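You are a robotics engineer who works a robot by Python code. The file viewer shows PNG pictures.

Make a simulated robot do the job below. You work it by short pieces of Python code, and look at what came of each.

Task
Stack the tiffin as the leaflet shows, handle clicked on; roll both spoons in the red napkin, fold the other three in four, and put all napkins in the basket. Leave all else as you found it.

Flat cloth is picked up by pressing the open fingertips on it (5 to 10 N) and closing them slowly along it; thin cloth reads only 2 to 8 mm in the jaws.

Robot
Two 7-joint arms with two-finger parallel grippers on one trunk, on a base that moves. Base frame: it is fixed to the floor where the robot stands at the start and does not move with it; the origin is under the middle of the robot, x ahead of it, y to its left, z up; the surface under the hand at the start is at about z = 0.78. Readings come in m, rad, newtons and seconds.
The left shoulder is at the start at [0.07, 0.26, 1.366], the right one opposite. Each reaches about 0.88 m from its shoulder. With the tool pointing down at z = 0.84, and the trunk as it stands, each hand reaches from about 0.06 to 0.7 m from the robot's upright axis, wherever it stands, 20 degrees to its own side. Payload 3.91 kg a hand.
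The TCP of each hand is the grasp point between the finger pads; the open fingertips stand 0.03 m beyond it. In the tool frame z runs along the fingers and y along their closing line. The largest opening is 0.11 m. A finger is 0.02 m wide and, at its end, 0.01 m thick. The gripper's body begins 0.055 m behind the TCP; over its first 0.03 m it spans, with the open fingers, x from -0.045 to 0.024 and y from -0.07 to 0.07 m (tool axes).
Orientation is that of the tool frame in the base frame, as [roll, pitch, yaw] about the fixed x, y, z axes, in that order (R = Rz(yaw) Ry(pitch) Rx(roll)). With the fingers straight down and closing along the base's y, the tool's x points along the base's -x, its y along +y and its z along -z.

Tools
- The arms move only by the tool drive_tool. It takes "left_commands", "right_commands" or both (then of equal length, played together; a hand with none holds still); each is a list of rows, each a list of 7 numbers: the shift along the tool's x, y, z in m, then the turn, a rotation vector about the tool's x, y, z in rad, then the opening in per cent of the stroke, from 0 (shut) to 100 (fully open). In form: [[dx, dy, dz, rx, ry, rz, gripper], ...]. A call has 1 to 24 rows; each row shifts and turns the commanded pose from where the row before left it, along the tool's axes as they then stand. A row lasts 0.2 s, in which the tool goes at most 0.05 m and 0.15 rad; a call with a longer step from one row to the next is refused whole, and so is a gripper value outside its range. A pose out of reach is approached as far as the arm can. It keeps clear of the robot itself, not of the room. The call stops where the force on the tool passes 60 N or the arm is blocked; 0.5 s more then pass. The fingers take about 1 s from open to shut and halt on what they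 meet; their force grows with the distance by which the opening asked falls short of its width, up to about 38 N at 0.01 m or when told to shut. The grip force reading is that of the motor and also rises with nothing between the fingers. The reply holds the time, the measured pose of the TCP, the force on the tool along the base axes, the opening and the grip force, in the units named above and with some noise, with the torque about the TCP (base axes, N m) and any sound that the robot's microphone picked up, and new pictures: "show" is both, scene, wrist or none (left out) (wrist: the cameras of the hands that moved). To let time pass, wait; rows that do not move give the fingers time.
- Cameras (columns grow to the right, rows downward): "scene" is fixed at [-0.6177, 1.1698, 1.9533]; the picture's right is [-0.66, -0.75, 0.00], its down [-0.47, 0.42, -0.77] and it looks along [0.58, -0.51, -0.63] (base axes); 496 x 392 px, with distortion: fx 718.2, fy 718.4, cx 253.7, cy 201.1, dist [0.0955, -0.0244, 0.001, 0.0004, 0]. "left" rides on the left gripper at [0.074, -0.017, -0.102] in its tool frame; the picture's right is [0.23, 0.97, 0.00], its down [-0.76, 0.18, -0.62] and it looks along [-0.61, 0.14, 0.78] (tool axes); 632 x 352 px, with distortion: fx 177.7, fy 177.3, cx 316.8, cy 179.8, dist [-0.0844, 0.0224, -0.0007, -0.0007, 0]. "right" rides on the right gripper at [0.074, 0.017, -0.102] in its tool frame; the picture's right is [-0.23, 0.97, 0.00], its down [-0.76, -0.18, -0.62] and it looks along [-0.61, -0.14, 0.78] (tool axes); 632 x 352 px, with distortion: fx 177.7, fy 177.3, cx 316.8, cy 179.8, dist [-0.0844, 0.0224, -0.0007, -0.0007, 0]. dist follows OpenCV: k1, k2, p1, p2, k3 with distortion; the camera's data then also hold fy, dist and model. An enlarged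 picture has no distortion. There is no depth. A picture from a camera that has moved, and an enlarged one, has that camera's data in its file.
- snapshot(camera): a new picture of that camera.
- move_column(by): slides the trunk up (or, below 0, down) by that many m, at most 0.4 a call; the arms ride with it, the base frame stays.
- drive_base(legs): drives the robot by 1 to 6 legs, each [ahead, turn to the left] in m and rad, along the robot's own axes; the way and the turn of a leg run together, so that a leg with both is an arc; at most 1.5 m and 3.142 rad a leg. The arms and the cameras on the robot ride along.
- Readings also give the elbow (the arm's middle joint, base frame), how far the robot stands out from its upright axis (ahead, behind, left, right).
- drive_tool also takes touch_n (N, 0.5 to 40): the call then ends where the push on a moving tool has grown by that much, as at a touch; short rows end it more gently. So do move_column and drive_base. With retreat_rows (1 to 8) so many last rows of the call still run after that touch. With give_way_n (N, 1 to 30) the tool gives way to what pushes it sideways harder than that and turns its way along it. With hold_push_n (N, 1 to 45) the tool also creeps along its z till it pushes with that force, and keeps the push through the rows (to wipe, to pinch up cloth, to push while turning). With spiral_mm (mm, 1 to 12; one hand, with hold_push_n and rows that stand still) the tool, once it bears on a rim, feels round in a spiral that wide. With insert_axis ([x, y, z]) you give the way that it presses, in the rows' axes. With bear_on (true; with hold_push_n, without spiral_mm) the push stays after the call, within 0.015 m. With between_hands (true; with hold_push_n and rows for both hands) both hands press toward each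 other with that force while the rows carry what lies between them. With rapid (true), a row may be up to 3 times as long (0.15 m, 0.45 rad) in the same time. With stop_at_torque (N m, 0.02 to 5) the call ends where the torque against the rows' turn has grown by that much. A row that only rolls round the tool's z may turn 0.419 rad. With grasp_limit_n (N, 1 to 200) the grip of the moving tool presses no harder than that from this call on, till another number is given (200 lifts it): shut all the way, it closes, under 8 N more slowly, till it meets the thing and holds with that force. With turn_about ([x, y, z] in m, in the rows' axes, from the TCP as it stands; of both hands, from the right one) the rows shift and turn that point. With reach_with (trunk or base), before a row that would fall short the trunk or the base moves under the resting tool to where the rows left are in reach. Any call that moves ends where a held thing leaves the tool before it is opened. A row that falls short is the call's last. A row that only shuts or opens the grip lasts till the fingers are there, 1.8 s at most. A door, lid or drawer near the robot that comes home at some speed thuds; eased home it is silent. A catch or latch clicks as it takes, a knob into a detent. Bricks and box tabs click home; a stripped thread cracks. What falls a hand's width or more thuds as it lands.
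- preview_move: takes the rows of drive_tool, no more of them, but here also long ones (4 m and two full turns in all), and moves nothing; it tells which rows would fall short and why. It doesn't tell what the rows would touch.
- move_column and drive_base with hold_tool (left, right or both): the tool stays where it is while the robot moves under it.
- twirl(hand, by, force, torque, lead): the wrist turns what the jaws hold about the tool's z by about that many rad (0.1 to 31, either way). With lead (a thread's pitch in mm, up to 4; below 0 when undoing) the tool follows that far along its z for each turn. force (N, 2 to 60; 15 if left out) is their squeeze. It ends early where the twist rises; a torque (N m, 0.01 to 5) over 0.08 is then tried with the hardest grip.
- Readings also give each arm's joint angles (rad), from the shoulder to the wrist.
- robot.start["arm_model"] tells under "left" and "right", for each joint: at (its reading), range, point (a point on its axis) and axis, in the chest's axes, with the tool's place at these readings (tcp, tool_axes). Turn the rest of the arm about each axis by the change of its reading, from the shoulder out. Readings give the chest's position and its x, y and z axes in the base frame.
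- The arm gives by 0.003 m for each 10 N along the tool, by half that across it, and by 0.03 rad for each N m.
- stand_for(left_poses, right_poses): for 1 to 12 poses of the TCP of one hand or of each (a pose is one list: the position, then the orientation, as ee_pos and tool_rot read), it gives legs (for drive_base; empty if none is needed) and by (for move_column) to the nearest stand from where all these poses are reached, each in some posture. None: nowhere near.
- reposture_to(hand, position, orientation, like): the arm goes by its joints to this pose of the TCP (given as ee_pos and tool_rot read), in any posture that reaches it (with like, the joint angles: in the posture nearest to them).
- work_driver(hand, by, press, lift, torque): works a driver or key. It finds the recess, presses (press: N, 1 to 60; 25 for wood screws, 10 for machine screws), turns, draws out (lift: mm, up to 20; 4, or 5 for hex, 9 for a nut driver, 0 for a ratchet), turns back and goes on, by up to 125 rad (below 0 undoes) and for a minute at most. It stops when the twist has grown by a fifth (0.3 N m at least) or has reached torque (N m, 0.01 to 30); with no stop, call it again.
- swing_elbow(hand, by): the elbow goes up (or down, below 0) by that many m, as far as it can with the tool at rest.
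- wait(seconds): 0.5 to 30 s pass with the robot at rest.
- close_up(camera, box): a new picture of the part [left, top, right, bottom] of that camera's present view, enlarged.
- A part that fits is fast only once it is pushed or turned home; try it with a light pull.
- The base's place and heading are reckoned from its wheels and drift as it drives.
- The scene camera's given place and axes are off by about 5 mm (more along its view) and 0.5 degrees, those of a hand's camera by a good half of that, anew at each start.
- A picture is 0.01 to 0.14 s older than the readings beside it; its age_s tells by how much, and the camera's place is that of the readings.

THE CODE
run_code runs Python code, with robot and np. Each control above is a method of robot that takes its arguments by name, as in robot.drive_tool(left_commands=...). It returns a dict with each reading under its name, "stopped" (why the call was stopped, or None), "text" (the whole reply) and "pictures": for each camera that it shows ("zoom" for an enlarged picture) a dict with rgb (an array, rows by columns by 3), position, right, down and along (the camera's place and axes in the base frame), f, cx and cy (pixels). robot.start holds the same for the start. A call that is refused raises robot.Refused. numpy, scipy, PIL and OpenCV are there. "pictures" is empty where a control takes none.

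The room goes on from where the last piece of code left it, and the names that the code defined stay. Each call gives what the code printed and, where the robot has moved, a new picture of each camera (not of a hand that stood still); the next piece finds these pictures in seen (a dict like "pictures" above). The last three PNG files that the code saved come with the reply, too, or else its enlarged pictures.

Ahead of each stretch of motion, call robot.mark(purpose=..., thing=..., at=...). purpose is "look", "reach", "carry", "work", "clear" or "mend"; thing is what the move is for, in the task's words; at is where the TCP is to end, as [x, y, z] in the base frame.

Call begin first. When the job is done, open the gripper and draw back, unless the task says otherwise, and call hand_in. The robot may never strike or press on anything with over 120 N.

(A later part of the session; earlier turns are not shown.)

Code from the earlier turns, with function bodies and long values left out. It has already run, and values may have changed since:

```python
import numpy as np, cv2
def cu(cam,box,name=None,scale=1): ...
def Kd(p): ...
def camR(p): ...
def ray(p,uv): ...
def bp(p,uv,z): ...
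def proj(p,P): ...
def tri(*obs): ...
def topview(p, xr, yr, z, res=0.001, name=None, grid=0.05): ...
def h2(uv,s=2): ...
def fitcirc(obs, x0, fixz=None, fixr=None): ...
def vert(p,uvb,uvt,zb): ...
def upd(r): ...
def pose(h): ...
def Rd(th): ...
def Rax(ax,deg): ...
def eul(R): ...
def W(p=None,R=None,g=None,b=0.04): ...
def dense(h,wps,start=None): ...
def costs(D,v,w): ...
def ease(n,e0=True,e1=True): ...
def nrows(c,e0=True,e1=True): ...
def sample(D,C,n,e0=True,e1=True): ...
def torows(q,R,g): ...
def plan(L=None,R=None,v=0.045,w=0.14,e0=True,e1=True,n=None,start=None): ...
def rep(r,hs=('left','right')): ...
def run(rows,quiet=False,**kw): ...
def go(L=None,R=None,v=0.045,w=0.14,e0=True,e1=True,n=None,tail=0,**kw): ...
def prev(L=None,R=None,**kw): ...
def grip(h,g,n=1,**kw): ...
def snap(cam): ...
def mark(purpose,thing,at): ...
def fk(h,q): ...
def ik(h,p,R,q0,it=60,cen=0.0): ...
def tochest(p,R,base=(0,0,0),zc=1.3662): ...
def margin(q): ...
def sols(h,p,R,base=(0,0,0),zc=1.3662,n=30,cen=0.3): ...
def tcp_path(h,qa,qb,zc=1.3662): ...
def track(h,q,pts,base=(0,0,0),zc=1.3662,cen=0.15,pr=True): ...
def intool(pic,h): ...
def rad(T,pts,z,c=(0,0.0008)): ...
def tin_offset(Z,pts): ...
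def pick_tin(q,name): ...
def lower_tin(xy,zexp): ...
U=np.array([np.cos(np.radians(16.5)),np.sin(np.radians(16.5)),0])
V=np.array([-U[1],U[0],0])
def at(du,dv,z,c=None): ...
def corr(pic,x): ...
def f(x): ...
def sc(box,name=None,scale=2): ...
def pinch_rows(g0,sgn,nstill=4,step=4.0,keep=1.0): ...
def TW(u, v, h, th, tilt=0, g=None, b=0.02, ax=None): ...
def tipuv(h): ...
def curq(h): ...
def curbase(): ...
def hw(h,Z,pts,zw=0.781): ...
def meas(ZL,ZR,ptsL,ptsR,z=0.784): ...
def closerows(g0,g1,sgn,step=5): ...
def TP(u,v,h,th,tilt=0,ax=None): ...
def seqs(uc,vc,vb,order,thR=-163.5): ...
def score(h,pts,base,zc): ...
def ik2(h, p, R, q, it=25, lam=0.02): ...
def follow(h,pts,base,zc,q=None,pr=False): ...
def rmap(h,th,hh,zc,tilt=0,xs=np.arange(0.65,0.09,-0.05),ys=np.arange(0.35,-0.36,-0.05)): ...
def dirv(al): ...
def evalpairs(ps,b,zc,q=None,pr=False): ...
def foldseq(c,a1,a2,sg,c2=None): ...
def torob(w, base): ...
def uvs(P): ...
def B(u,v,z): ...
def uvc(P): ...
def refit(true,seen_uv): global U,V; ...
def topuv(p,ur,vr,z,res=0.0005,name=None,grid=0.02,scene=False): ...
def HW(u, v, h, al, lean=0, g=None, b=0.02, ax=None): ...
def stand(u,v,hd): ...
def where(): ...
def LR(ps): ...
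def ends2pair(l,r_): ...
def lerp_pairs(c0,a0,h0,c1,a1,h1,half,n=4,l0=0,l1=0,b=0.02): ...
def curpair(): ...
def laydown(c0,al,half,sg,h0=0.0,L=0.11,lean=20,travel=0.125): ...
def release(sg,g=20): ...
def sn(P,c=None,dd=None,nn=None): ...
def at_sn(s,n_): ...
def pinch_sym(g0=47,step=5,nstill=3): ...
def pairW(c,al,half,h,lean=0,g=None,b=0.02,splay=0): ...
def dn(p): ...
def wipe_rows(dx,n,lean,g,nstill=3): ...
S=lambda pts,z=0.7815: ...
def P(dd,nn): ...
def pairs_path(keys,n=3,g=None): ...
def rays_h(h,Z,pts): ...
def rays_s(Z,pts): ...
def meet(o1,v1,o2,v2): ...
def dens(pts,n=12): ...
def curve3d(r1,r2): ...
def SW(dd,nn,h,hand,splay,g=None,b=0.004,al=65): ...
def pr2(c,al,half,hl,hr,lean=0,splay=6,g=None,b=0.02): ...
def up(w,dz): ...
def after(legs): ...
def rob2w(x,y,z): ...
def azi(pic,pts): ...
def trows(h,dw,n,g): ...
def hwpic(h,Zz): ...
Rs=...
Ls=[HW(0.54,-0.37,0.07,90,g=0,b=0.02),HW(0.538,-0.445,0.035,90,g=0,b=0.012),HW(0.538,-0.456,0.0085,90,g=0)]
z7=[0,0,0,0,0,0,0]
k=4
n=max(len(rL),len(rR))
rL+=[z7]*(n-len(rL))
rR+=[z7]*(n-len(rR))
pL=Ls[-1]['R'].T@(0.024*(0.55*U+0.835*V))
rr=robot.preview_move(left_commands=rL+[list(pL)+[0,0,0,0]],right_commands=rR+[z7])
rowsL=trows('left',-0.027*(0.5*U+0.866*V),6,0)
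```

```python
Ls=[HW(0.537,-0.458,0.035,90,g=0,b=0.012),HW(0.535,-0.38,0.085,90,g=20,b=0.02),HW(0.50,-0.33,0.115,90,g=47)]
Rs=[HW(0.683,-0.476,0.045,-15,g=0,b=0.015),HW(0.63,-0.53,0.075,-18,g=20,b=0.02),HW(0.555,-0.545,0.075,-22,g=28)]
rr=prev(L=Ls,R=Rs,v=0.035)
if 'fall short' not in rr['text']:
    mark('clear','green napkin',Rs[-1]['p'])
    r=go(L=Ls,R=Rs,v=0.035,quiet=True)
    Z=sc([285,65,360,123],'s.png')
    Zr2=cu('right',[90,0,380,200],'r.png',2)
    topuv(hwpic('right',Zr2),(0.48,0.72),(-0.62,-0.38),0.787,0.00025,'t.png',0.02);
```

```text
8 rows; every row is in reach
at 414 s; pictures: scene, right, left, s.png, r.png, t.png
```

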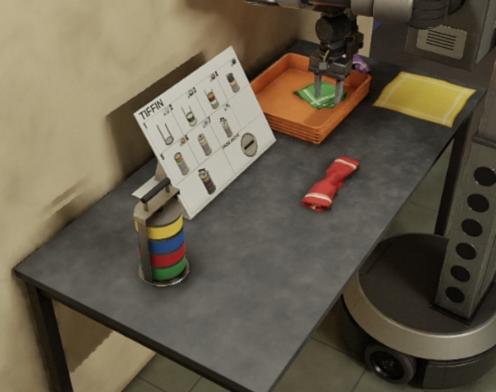

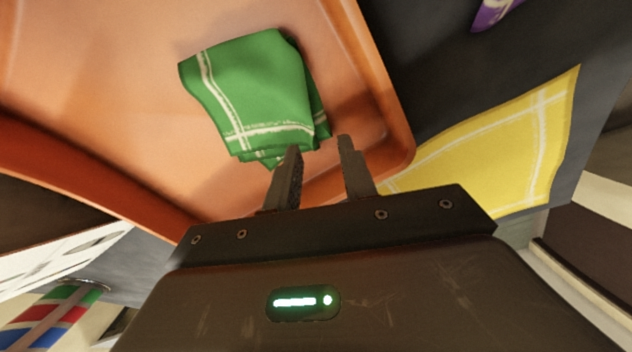

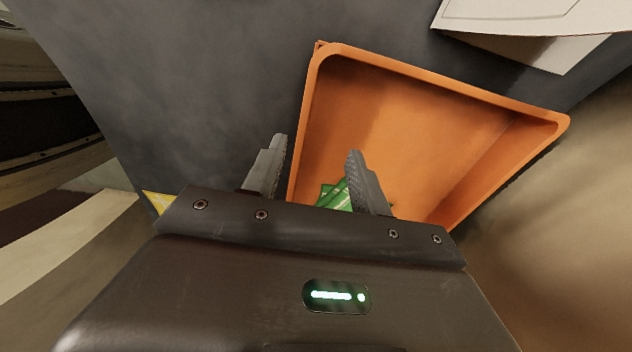

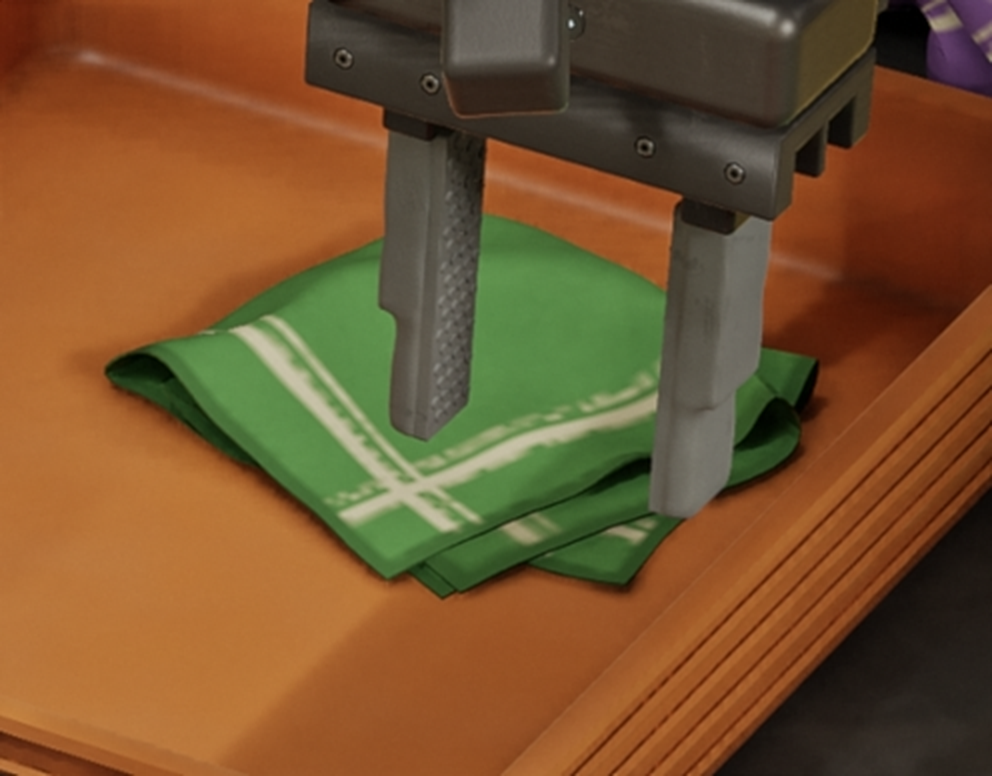

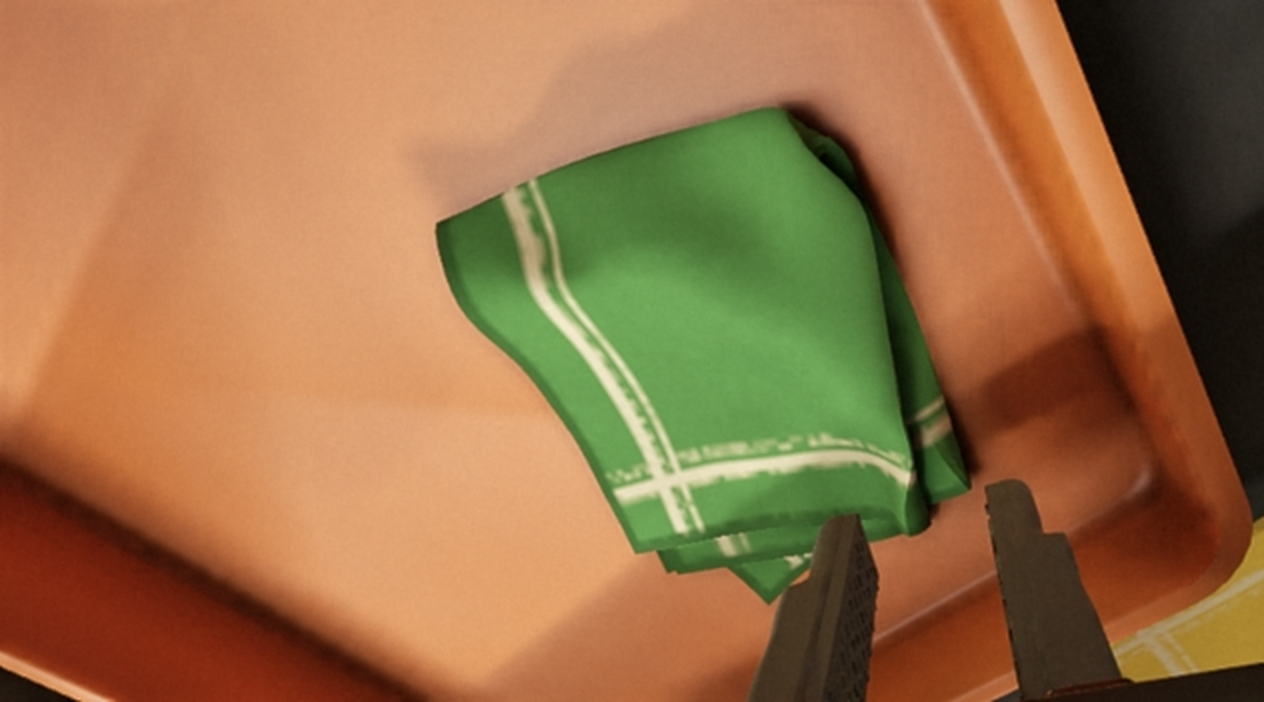

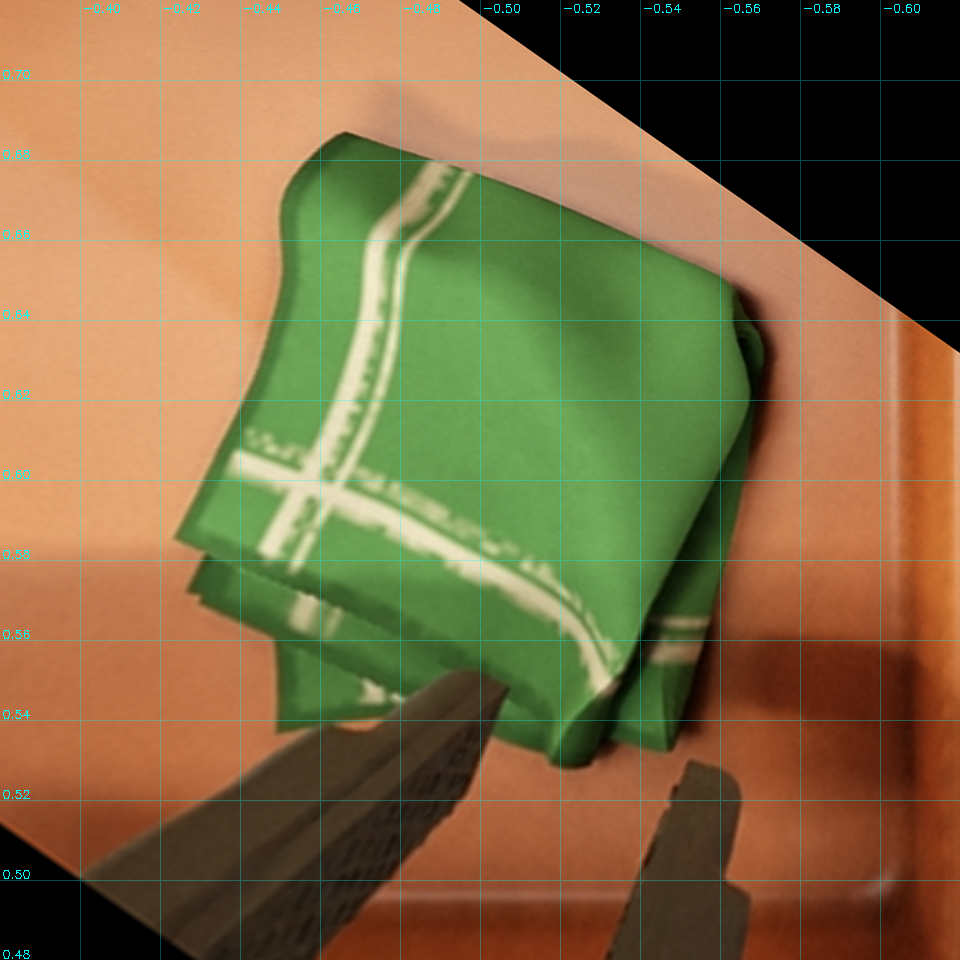

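```python
cl_=dirv(65)
pA=np.array([0.536,-0.5345])+0.0155*cl_
Rs=[HW(pA[0],pA[1],0.045,-25,g=28,b=0.012),HW(pA[0],pA[1],0.0115,-25,g=28)]
mark('mend','green napkin',Rs[-1]['p'])
r=go(R=Rs,v=0.025,quiet=True)
r=run({'right':pinch_rows(28,+1,0,step=6.5,keep=0.9)},quiet=True)
print(r['right_gripper_width'],tipuv('right'))
Z=sc([285,65,360,123],'s.png')
Zr2=cu('right',[70,0,380,200],'r.png',2)
topuv(hwpic('right',Zr2),(0.48,0.72),(-0.62,-0.38),0.787,0.00025,'t.png',0.02);
```

```text
0.0025 [ 0.5365 -0.532   0.0106]
at 417 s; pictures: scene, right, s.png, r.png, t.png
```

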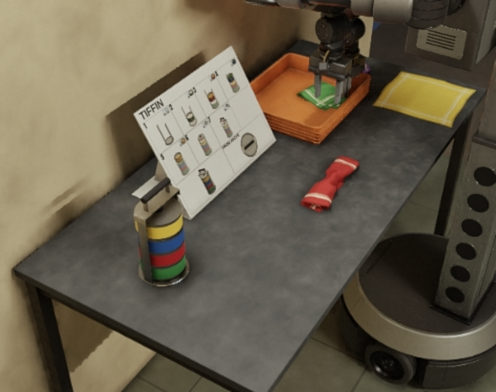

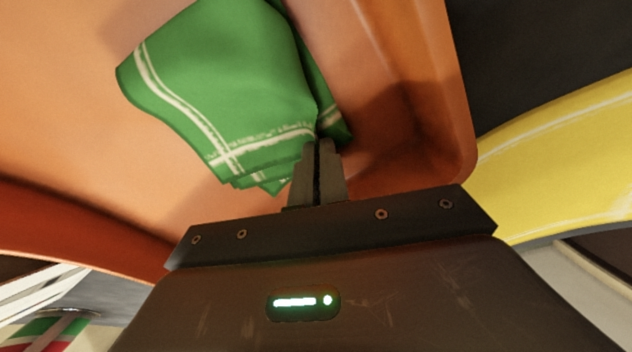

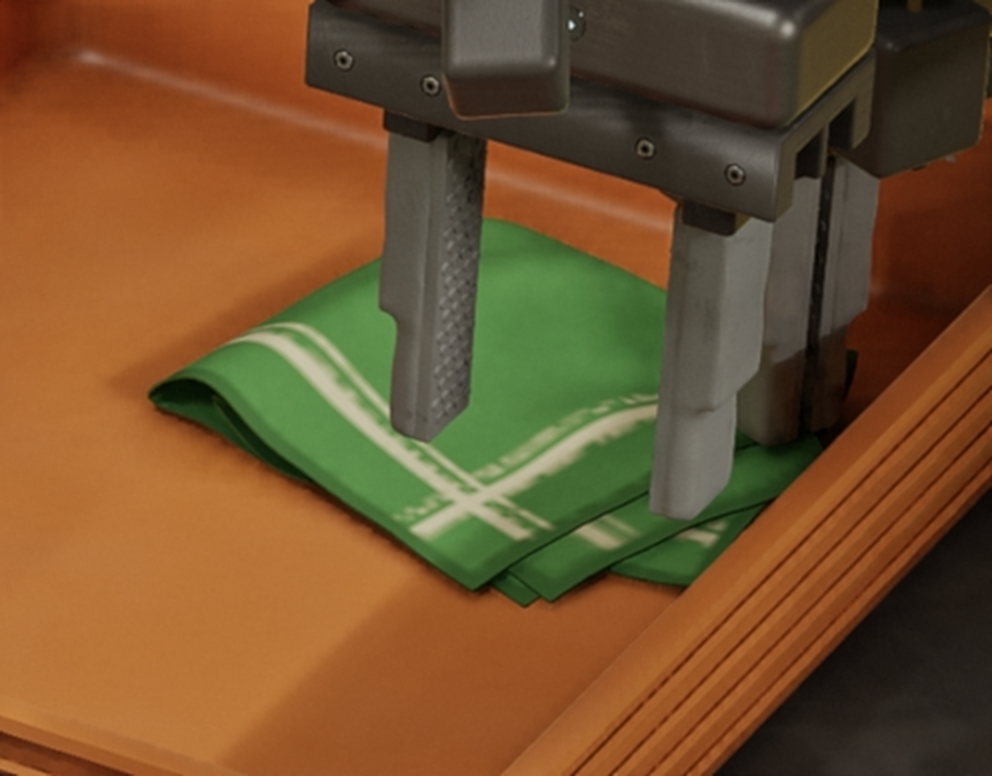

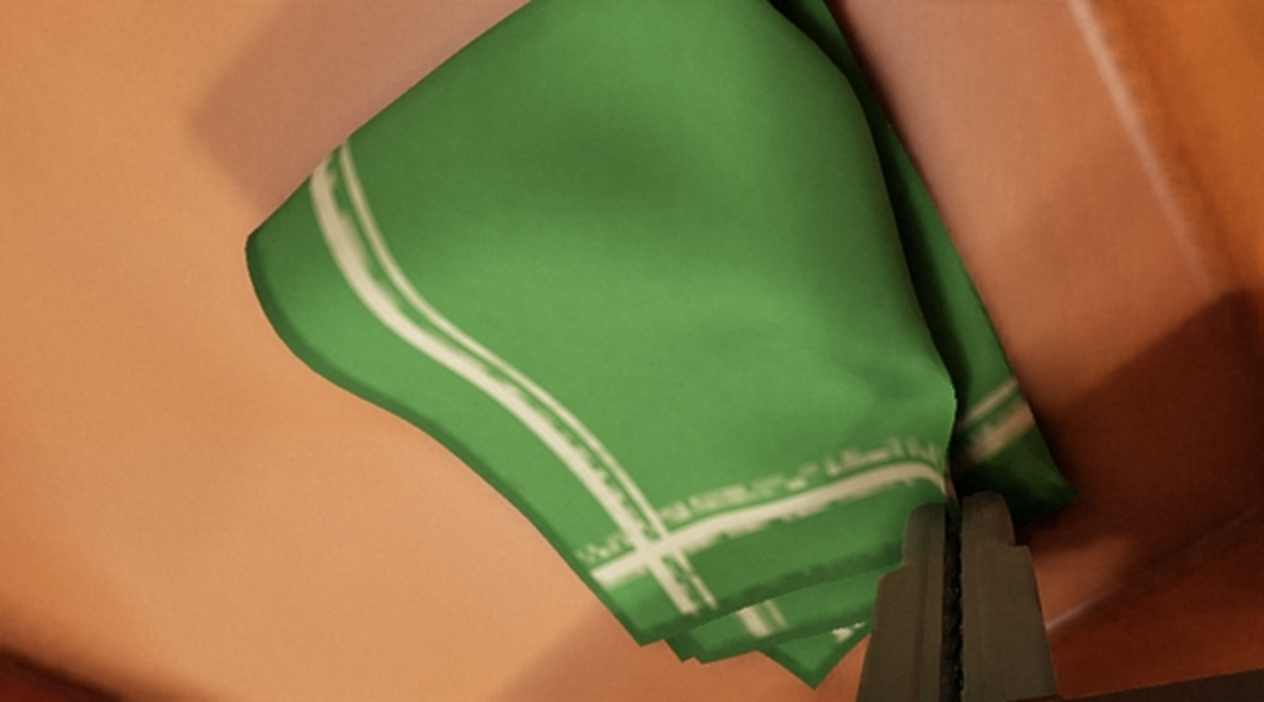

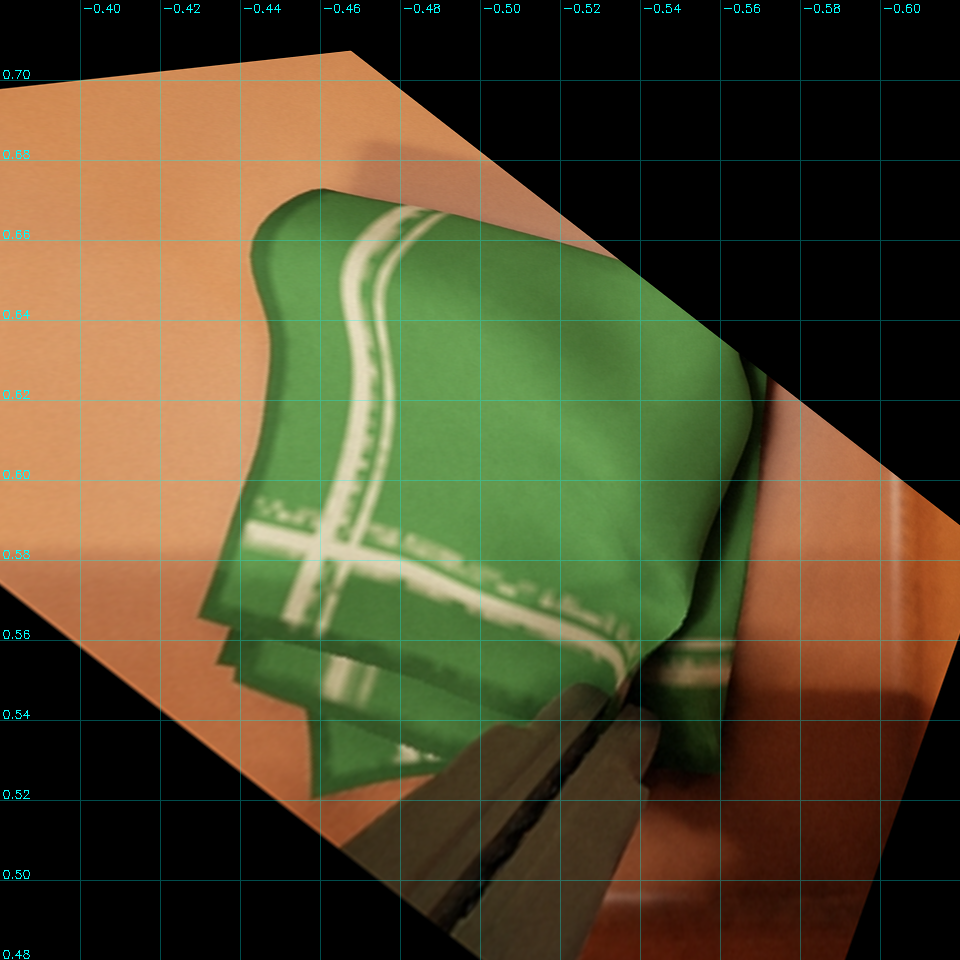

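```python
t0=tipuv('right')
Rs=[HW(t0[0]+0.002,t0[1]-0.003,0.030,-24,g=0,b=0.006),HW(t0[0]-0.002,t0[1]-0.025,0.028,-15,g=0)]
r=go(R=Rs,v=0.012,quiet=True)
print(r['right_gripper_width'],tipuv('right'))
Z=sc([285,65,360,123],'s.png')
Zr2=cu('right',[70,0,380,200],'r.png',2)
topuv(hwpic('right',Zr2),(0.48,0.72),(-0.62,-0.38),0.787,0.00025,'t.png',0.02);
```

```text
0.0025 [ 0.5347 -0.5576  0.0284]
at 418 s; pictures: scene, right, s.png, r.png, t.png
```

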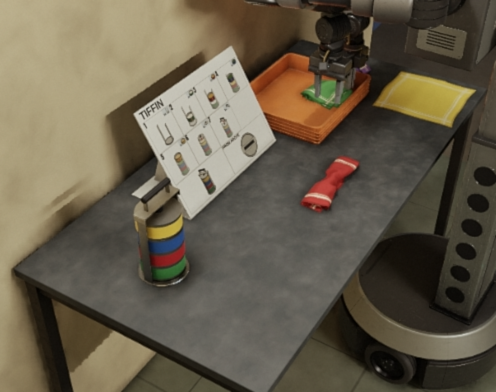

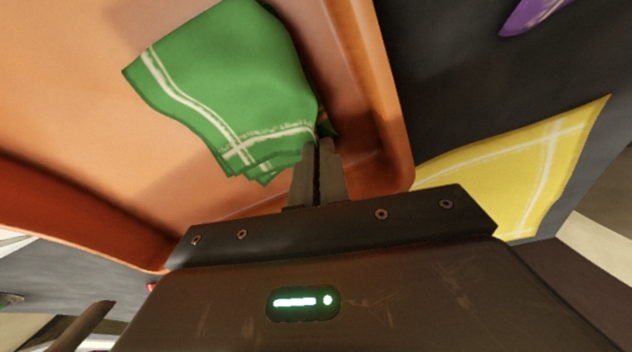

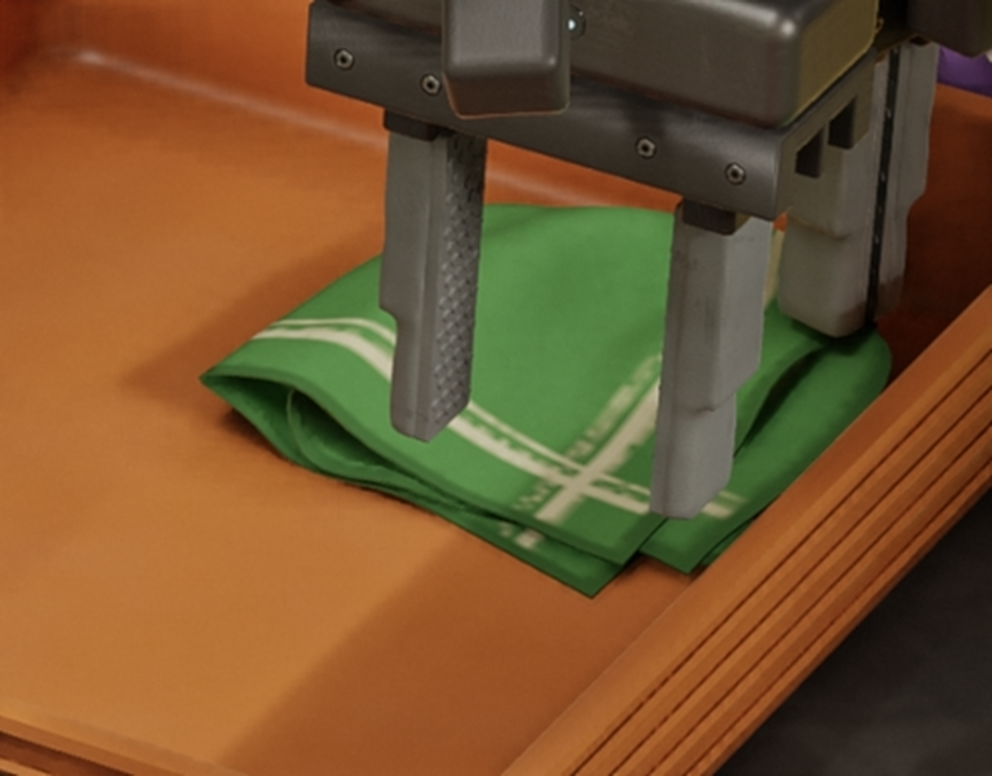

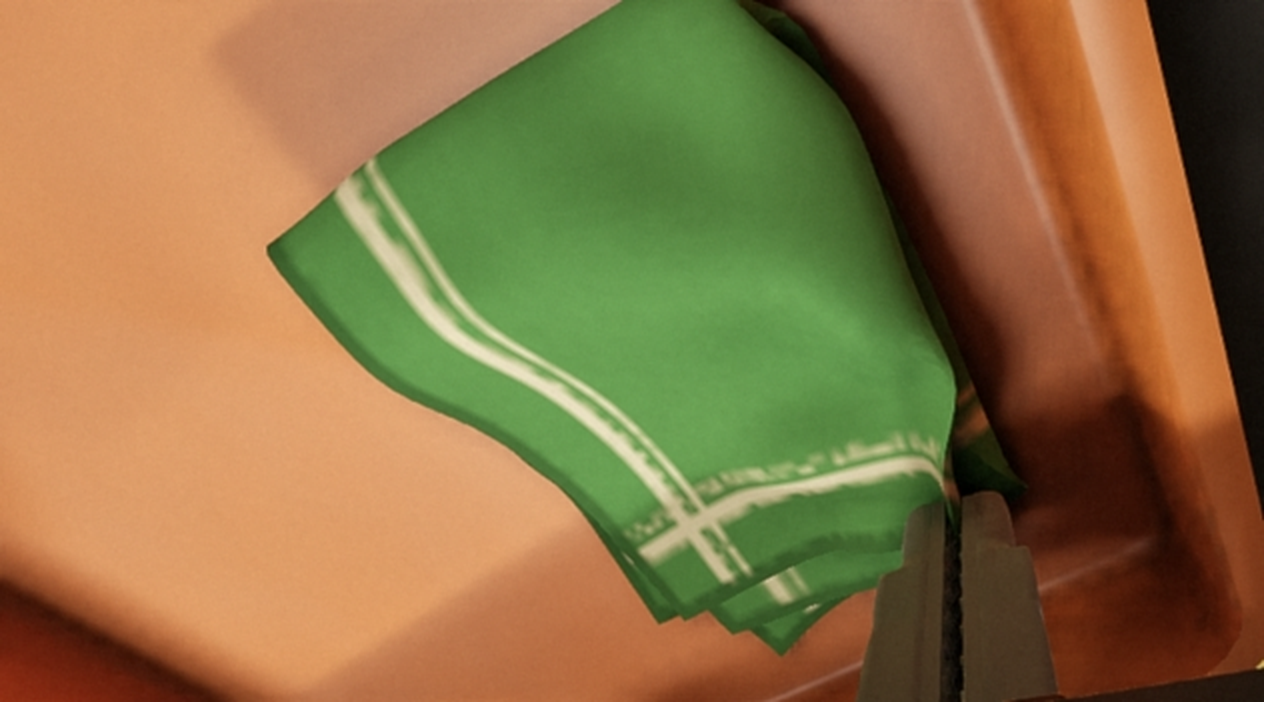

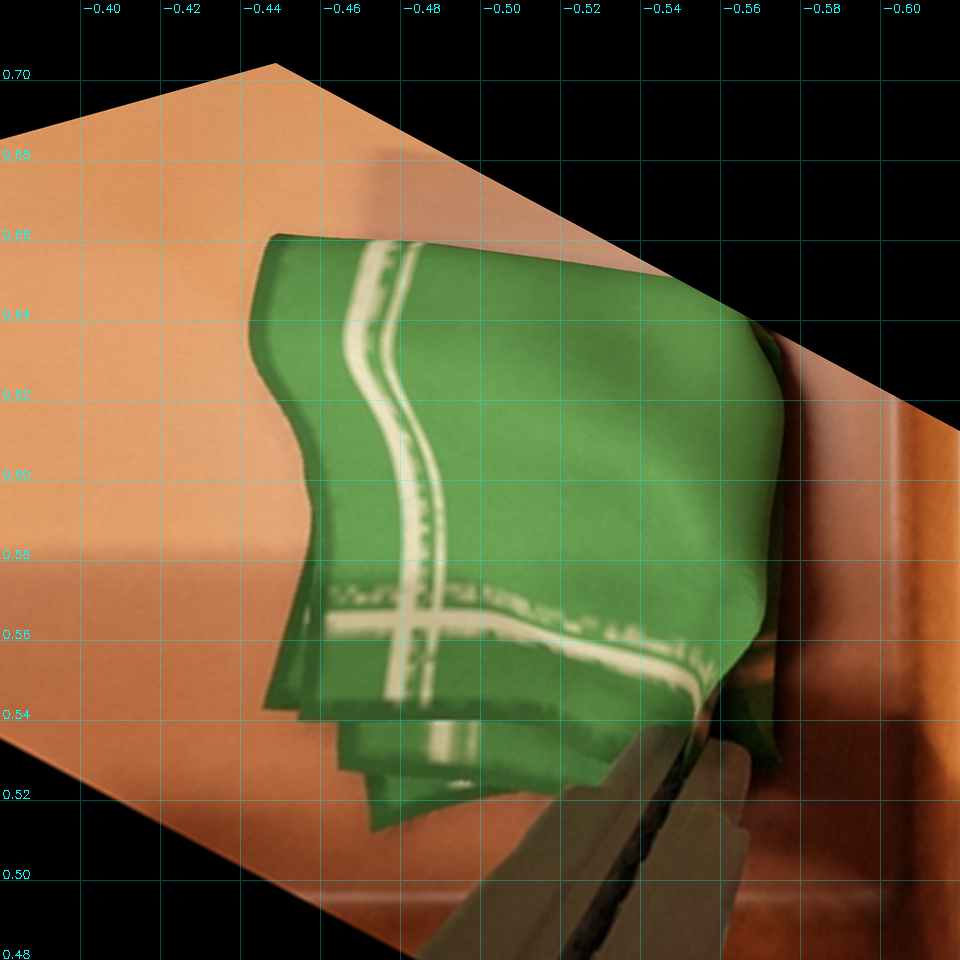

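```python
t0=tipuv('right')
Rs=[HW(t0[0],t0[1]-0.008,0.018,-13,g=0,b=0.002)]
rowsR=plan(None,Rs,0.008,0.14,True,False,None)['right']+[[0,0.003,0,0,0,0,8],[0,0.004,-0.002,0,0,0,15],[0,0.003,-0.005,0,0,0,15],[0,0.0,-0.012,0,0,0,15],[0,-0.003,-0.02,0,0,0,15],[0,-0.003,-0.025,0,0,0,15],[0,0,-0.02,0,0,0,25]]
mark('clear','green napkin',B(0.535,-0.57,0.91))
r=run({'right':rowsR},quiet=True)
print(tipuv('right'))
Z=sc([285,65,360,123],'s.png')
Zr2=cu('right',[130,0,380,180],'r.png',2)
topuv(hwpic('right',Zr2),(0.48,0.72),(-0.62,-0.38),0.787,0.00025,'t.png',0.02);
```

```text
[ 0.5336 -0.57    0.1015]
at 421 s; pictures: scene, right, s.png, r.png, t.png
```

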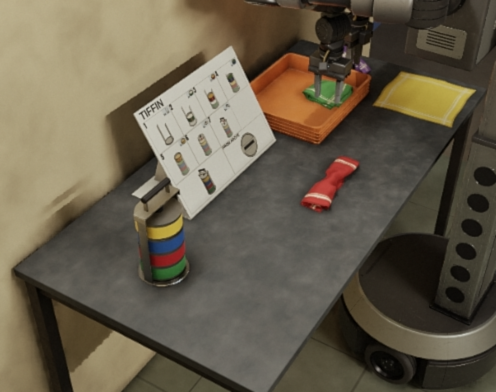

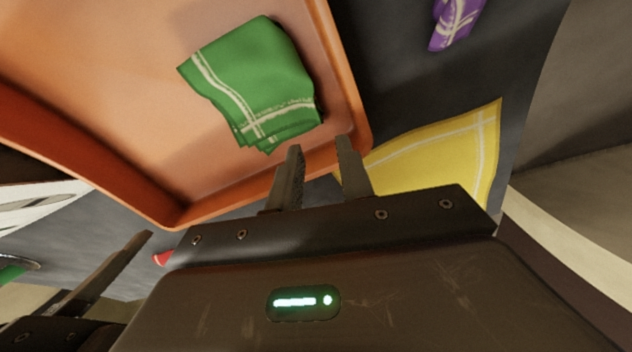

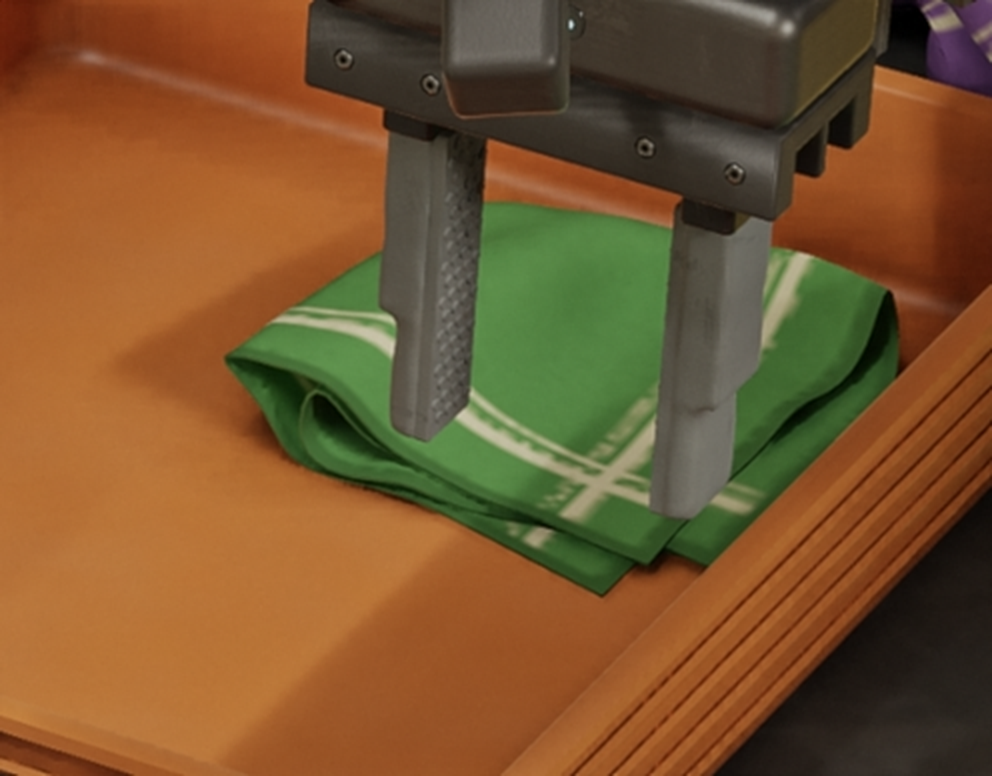

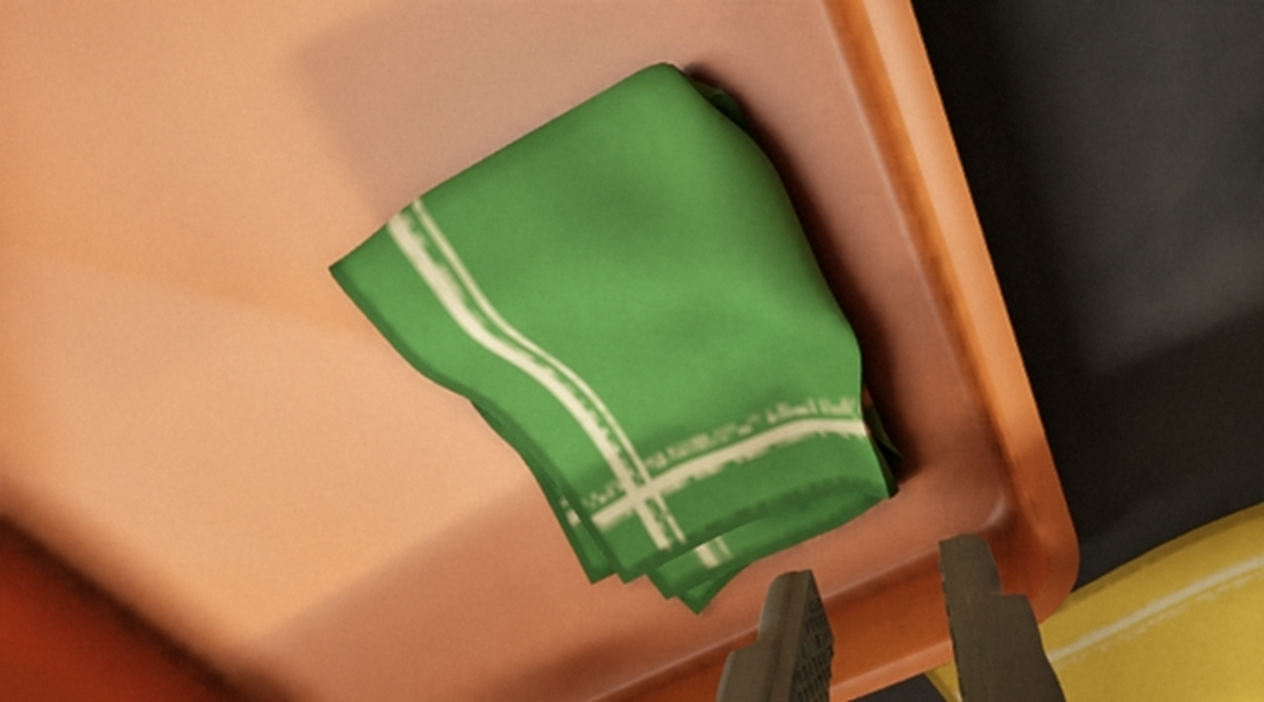

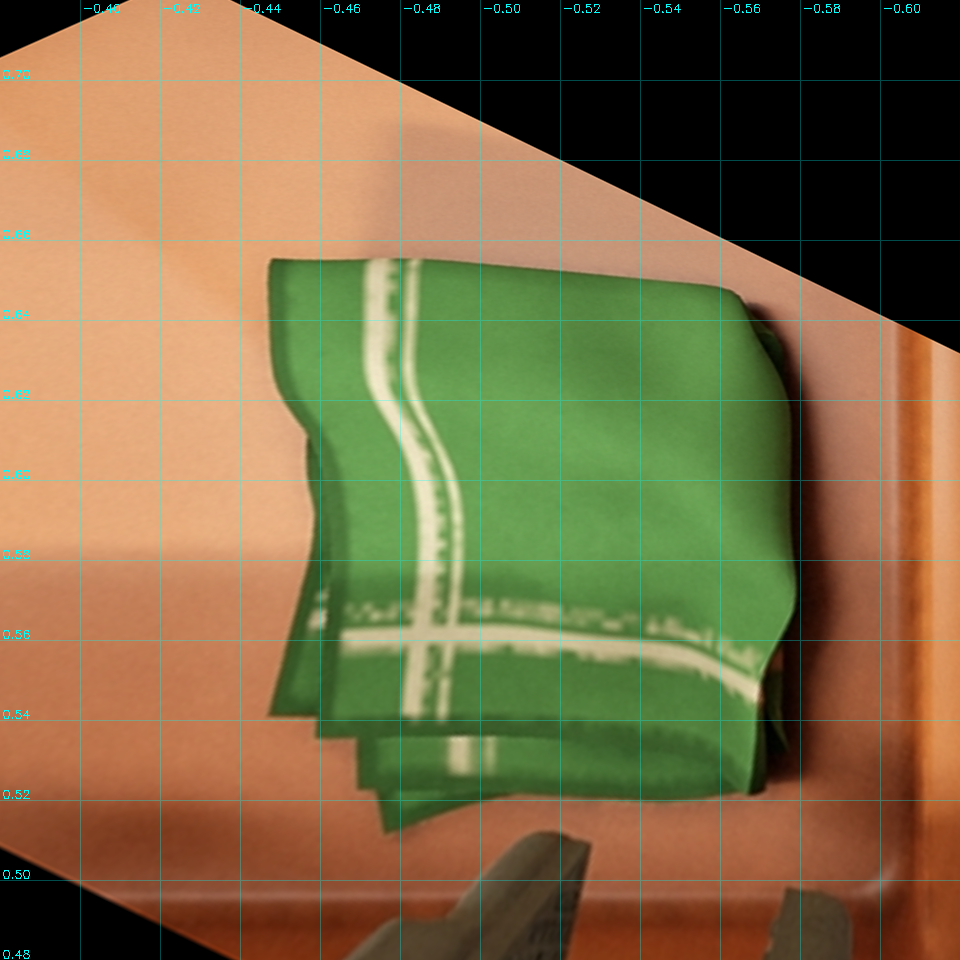

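```python
Zy=sc([365,55,485,140],'s.png')
topuv(Zy,(0.15,0.49),(-0.85,-0.51),0.7815,0.0004,'t.png',0.02,scene=True)
cy=np.array([0.322,-0.672])
def seqB(a1=-88,sg=-1,c=cy):
    d_=sg*dirv(a1); c1=c-0.03*d_; cm=c1+0.08*d_
    return [pairW(c,a1,.113,0.05),pairW(c,a1,.113,0),pairW(c1,a1,.113,.125),pairW(c1+0.125*d_,a1,.113,.016,15*sg),pairW(cm,a1+45,.09,.05),pairW(cm,a1+90,.06,.03),pairW(cm,a1+90,.06,0),pairW(cm,a1+90,.06,.12,splay=5)]
q={h:curq(h) for h in ('left','right')}
for zc_ in (1.30,1.367):
  for st in [(-0.02,-0.45,-30),(-0.02,-0.45,-40),(-0.06,-0.445,-30),(-0.06,-0.445,-40),(-0.07,-0.385,-36)]:
    m=evalpairs(seqB(),stand(*st),zc_,q); print(zc_,st,m.min(1),m.tolist())
```

```text
1.3 (-0.02, -0.45, -30) [ 0.3 -0.5] [[0.4, 0.38, 0.34, 0.45, 0.43, 0.41, 0.41, 0.3], [0.02, 0.13, -0.13, -0.5, 0.41, 0.39, 0.39, 0.45]]
1.3 (-0.02, -0.45, -40) [ 0.16 -0.3 ] [[0.45, 0.45, 0.44, 0.45, 0.41, 0.39, 0.4, 0.16], [0.15, 0.29, 0.08, -0.3, 0.29, 0.21, 0.22, 0.29]]
1.3 (-0.06, -0.445, -30) [ 0.34 -0.27] [[0.4, 0.38, 0.34, 0.45, 0.44, 0.42, 0.43, 0.39], [0.1, 0.24, 0.03, -0.27, 0.43, 0.35, 0.35, 0.43]]
1.3 (-0.06, -0.445, -40) [ 0.23 -0.24] [[0.45, 0.45, 0.43, 0.45, 0.43, 0.41, 0.43, 0.23], [0.27, 0.31, 0.2, -0.24, 0.26, 0.16, 0.15, 0.23]]
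1.3 (-0.07, -0.385, -36) [0.33 0.02] [[0.39, 0.35, 0.33, 0.45, 0.45, 0.44, 0.45, 0.45], [0.37, 0.44, 0.32, 0.02, 0.44, 0.33, 0.32, 0.4]]
1.367 (-0.02, -0.45, -30) [ 0.32 -0.18] [[0.38, 0.36, 0.32, 0.45, 0.45, 0.43, 0.45, 0.43], [0.19, 0.37, 0.05, -0.18, 0.42, 0.39, 0.4, 0.45]]
1.367 (-0.02, -0.45, -40) [ 0.31 -0.13] [[0.45, 0.45, 0.45, 0.45, 0.45, 0.43, 0.45, 0.31], [0.34, 0.37, 0.21, -0.13, 0.31, 0.22, 0.22, 0.28]]
1.367 (-0.06, -0.445, -30) [0.32 0.03] [[0.37, 0.32, 0.32, 0.45, 0.45, 0.45, 0.46, 0.45], [0.29, 0.44, 0.17, 0.03, 0.44, 0.35, 0.35, 0.43]]
1.367 (-0.06, -0.445, -40) [ 0.38 -0.12] [[0.45, 0.45, 0.45, 0.45, 0.45, 0.45, 0.49, 0.38], [0.31, 0.33, 0.32, -0.12, 0.27, 0.15, 0.14, 0.22]]
1.367 (-0.07, -0.385, -36) [0.22 0.11] [[0.33, 0.22, 0.29, 0.45, 0.45, 0.45, 0.49, 0.45], [0.44, 0.45, 0.43, 0.11, 0.44, 0.31, 0.29, 0.39]]
at 421 s; pictures: s.png, t.png
```

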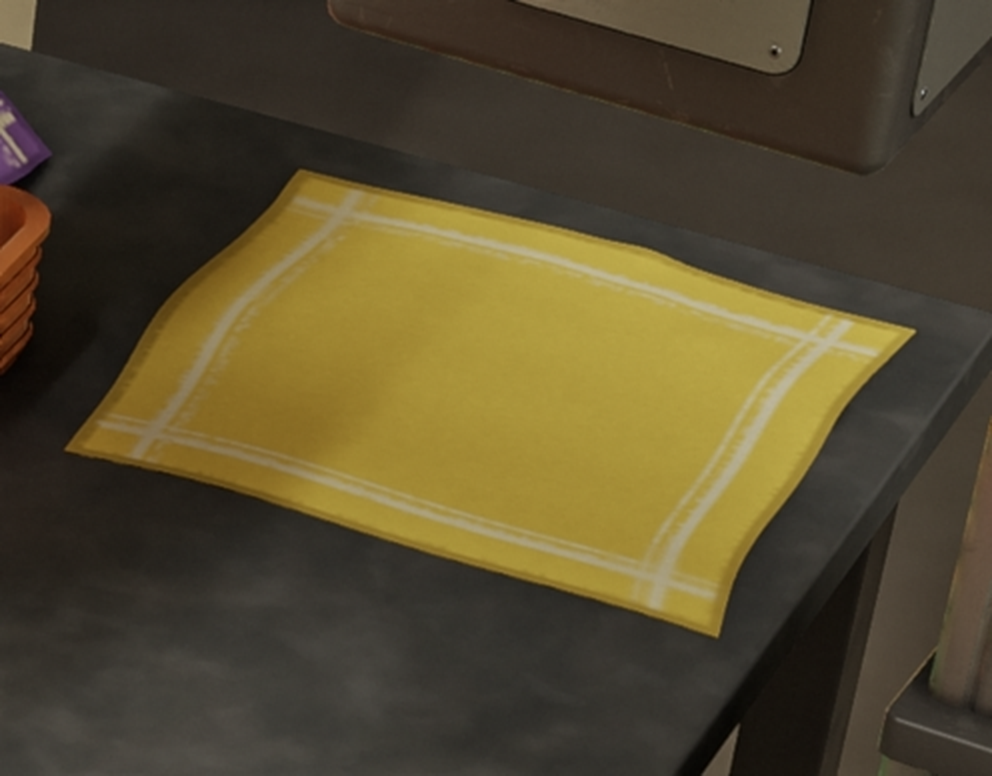

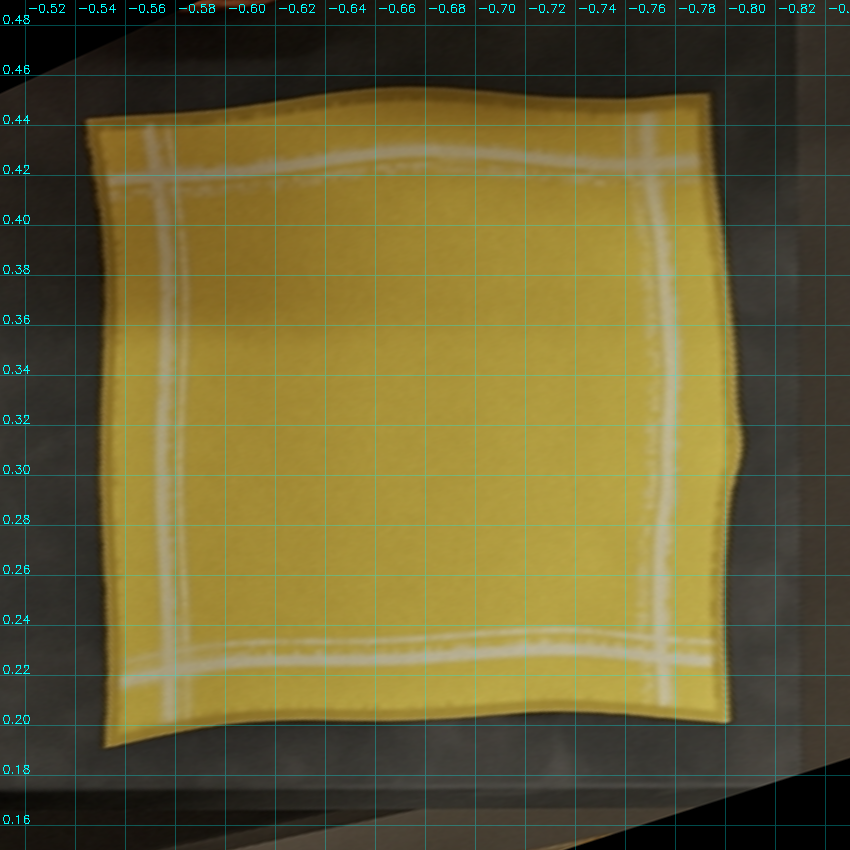

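```python
def seqG(a1,a2,sg,c,cm,ln=15):
    d_=sg*dirv(a2); cm=np.array(cm); c1=cm-0.08*d_; a3=a2+90 if a2<0 else a2-90
    return [pairW(c,a1,.113,0.05),pairW(c,a1,.113,0),pairW(c,a1,.113,.1),pairW(c1,a2,.113,.125),pairW(c1+0.125*d_,a2,.113,.016,ln*sg),pairW(cm,(a2+a3)/2,.09,.05),pairW(cm,a3,.06,.03),pairW(cm,a3,.06,0),pairW(cm,a3,.06,.12,splay=5)]
res=[]
for zc_ in (1.30,):
  for st in [(-0.04,-0.445,-30),(-0.07,-0.44,-30),(-0.07,-0.385,-36),(-0.08,-0.41,-27)]:
    for a1,a2,sg,cm in [(-88,-88,1,(0.325,-0.65)),(-88,-80,1,(0.325,-0.62)),(-88,-70,1,(0.325,-0.62)),(-88,-88,-1,(0.325,-0.67)),(2,-65,1,(0.325,-0.62)),(2,-65,-1,(0.325,-0.65))]:
        m=evalpairs(seqG(a1,a2,sg,cy,cm,12),stand(*st),zc_,q); res.append((m.min(),zc_,st,a1,a2,sg,cm,m.tolist()))
for x in sorted(res,reverse=True)[:8]: print(x)
```

```text
(np.float64(0.21), 1.3, (-0.08, -0.41, -27), 2, -65, -1, (0.325, -0.65), [[0.43, 0.43, 0.43, 0.21, 0.47, 0.44, 0.34, 0.34, 0.26], [0.46, 0.45, 0.44, 0.43, 0.26, 0.45, 0.45, 0.44, 0.45]])
(np.float64(0.19), 1.3, (-0.07, -0.385, -36), -88, -70, 1, (0.325, -0.62), [[0.39, 0.35, 0.41, 0.42, 0.28, 0.44, 0.38, 0.44, 0.19], [0.37, 0.44, 0.27, 0.26, 0.45, 0.42, 0.27, 0.26, 0.32]])
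(np.float64(0.14), 1.3, (-0.07, -0.44, -30), 2, -65, -1, (0.325, -0.65), [[0.43, 0.44, 0.43, 0.4, 0.45, 0.44, 0.35, 0.42, 0.14], [0.45, 0.45, 0.44, 0.43, 0.22, 0.45, 0.35, 0.34, 0.4]])
(np.float64(0.13), 1.3, (-0.07, -0.385, -36), -88, -88, -1, (0.325, -0.67), [[0.39, 0.35, 0.41, 0.13, 0.52, 0.45, 0.44, 0.44, 0.45], [0.37, 0.44, 0.27, 0.43, 0.14, 0.45, 0.39, 0.38, 0.45]])
(np.float64(0.12), 1.3, (-0.07, -0.385, -36), 2, -65, -1, (0.325, -0.65), [[0.43, 0.45, 0.43, 0.4, 0.45, 0.44, 0.33, 0.39, 0.12], [0.45, 0.44, 0.44, 0.44, 0.29, 0.45, 0.3, 0.28, 0.34]])
(np.float64(0.11), 1.3, (-0.07, -0.44, -30), 2, -65, 1, (0.325, -0.62), [[0.43, 0.44, 0.43, 0.42, 0.33, 0.43, 0.33, 0.4, 0.11], [0.45, 0.45, 0.44, 0.14, 0.45, 0.43, 0.29, 0.28, 0.35]])
(np.float64(0.08), 1.3, (-0.07, -0.385, -36), 2, -65, 1, (0.325, -0.62), [[0.43, 0.45, 0.43, 0.42, 0.32, 0.44, 0.29, 0.37, 0.08], [0.45, 0.44, 0.44, 0.29, 0.45, 0.42, 0.25, 0.24, 0.3]])
(np.float64(0.07), 1.3, (-0.07, -0.385, -36), -88, -80, 1, (0.325, -0.62), [[0.39, 0.35, 0.41, 0.43, 0.16, 0.45, 0.44, 0.45, 0.41], [0.37, 0.44, 0.27, 0.07, 0.45, 0.43, 0.29, 0.29, 0.36]])
at 421 s; pictures: none, as the robot has not moved
```

```python
legs=[[-0.215,-0.56]]
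f3=after(legs); fut=stand(*f3); print(np.round(f3,3))
cY,aY,hY=ends2pair((0.443,-0.669),(0.214,-0.677)); print(cY,aY,hY)
a2=-80; dY=-dirv(a2); cm=np.array([0.328,-0.655]); c1=cm-0.08*dY
ps=[pairW(cY,aY,hY,0.04,g=47),pairW(cY,aY,hY,0.0025,g=47),pairW(cY,aY,hY,0.08),pairW(c1,a2,hY,0.125)]+laydown(c1,a2,hY,-1,lean=12)
print(evalpairs(ps,fut,1.30,q).tolist())
rr=prev(**LR([tuple(torob(w,fut) for w in p) for p in ps]),v=0.05,w=0.2)
```

```text
[ -0.062  -0.384 -34.666]
[ 0.3285 -0.673 ] -87.99921438333142 0.11456984769126649
[[0.34, 0.31, 0.36, 0.23, 0.26, 0.46, 0.45], [0.37, 0.44, 0.29, 0.43, 0.43, 0.39, 0.2]]
21 rows; every row is in reach
at 421 s; pictures: scene
```

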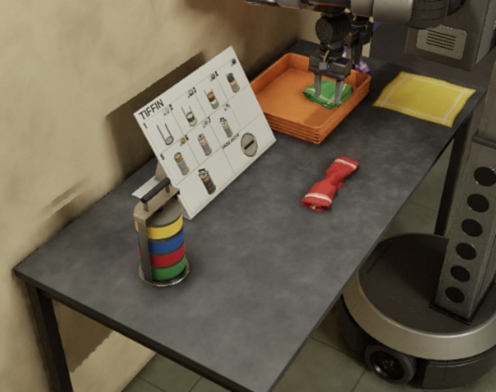

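```python
mark('reach','yellow napkin',ps[1][0]['p'])
r=upd(robot.drive_base(legs=legs)); rep(r)
print(where(),tipuv('left'),tipuv('right'))
Zl=cu('left',[100,0,532,240],'l.png',2)
Zr=cu('right',[100,0,532,240],'r.png',2)
Z=sc([340,50,480,160],'s.png')
```

```text
t 423.4 stopped: None
  left [ 0.4145 -0.3706  0.9232] th 75.3 zax [-0.    -0.002 -1.   ] F [0.0, 0.6, -0.1] M [-0.08, -0.02, 0.0] w 0.0522 gf 0.0 q [1.552, 0.278, -2.04, 2.231, -1.196, -0.3, 1.946] el [0.555, -0.207, 1.278]
  right [ 0.3868 -0.6111  0.9111] th -27.5 zax [ 0.004 -0.001 -1.   ] F [0.2, 0.0, -0.4] M [-0.01, 0.02, -0.02] w 0.0274 gf 0.0 q [1.525, 0.204, -2.0, 2.0, -1.187, -0.222, 0.368] el [0.367, -0.825, 1.269]
  TEXT: stops so far: 1
[ -0.061  -0.387 -35.13    1.299] [ 0.3079 -0.4773  0.1132] [ 0.208  -0.6978  0.1011]
at 423 s; pictures: scene, right, left, l.png, r.png, s.png
```

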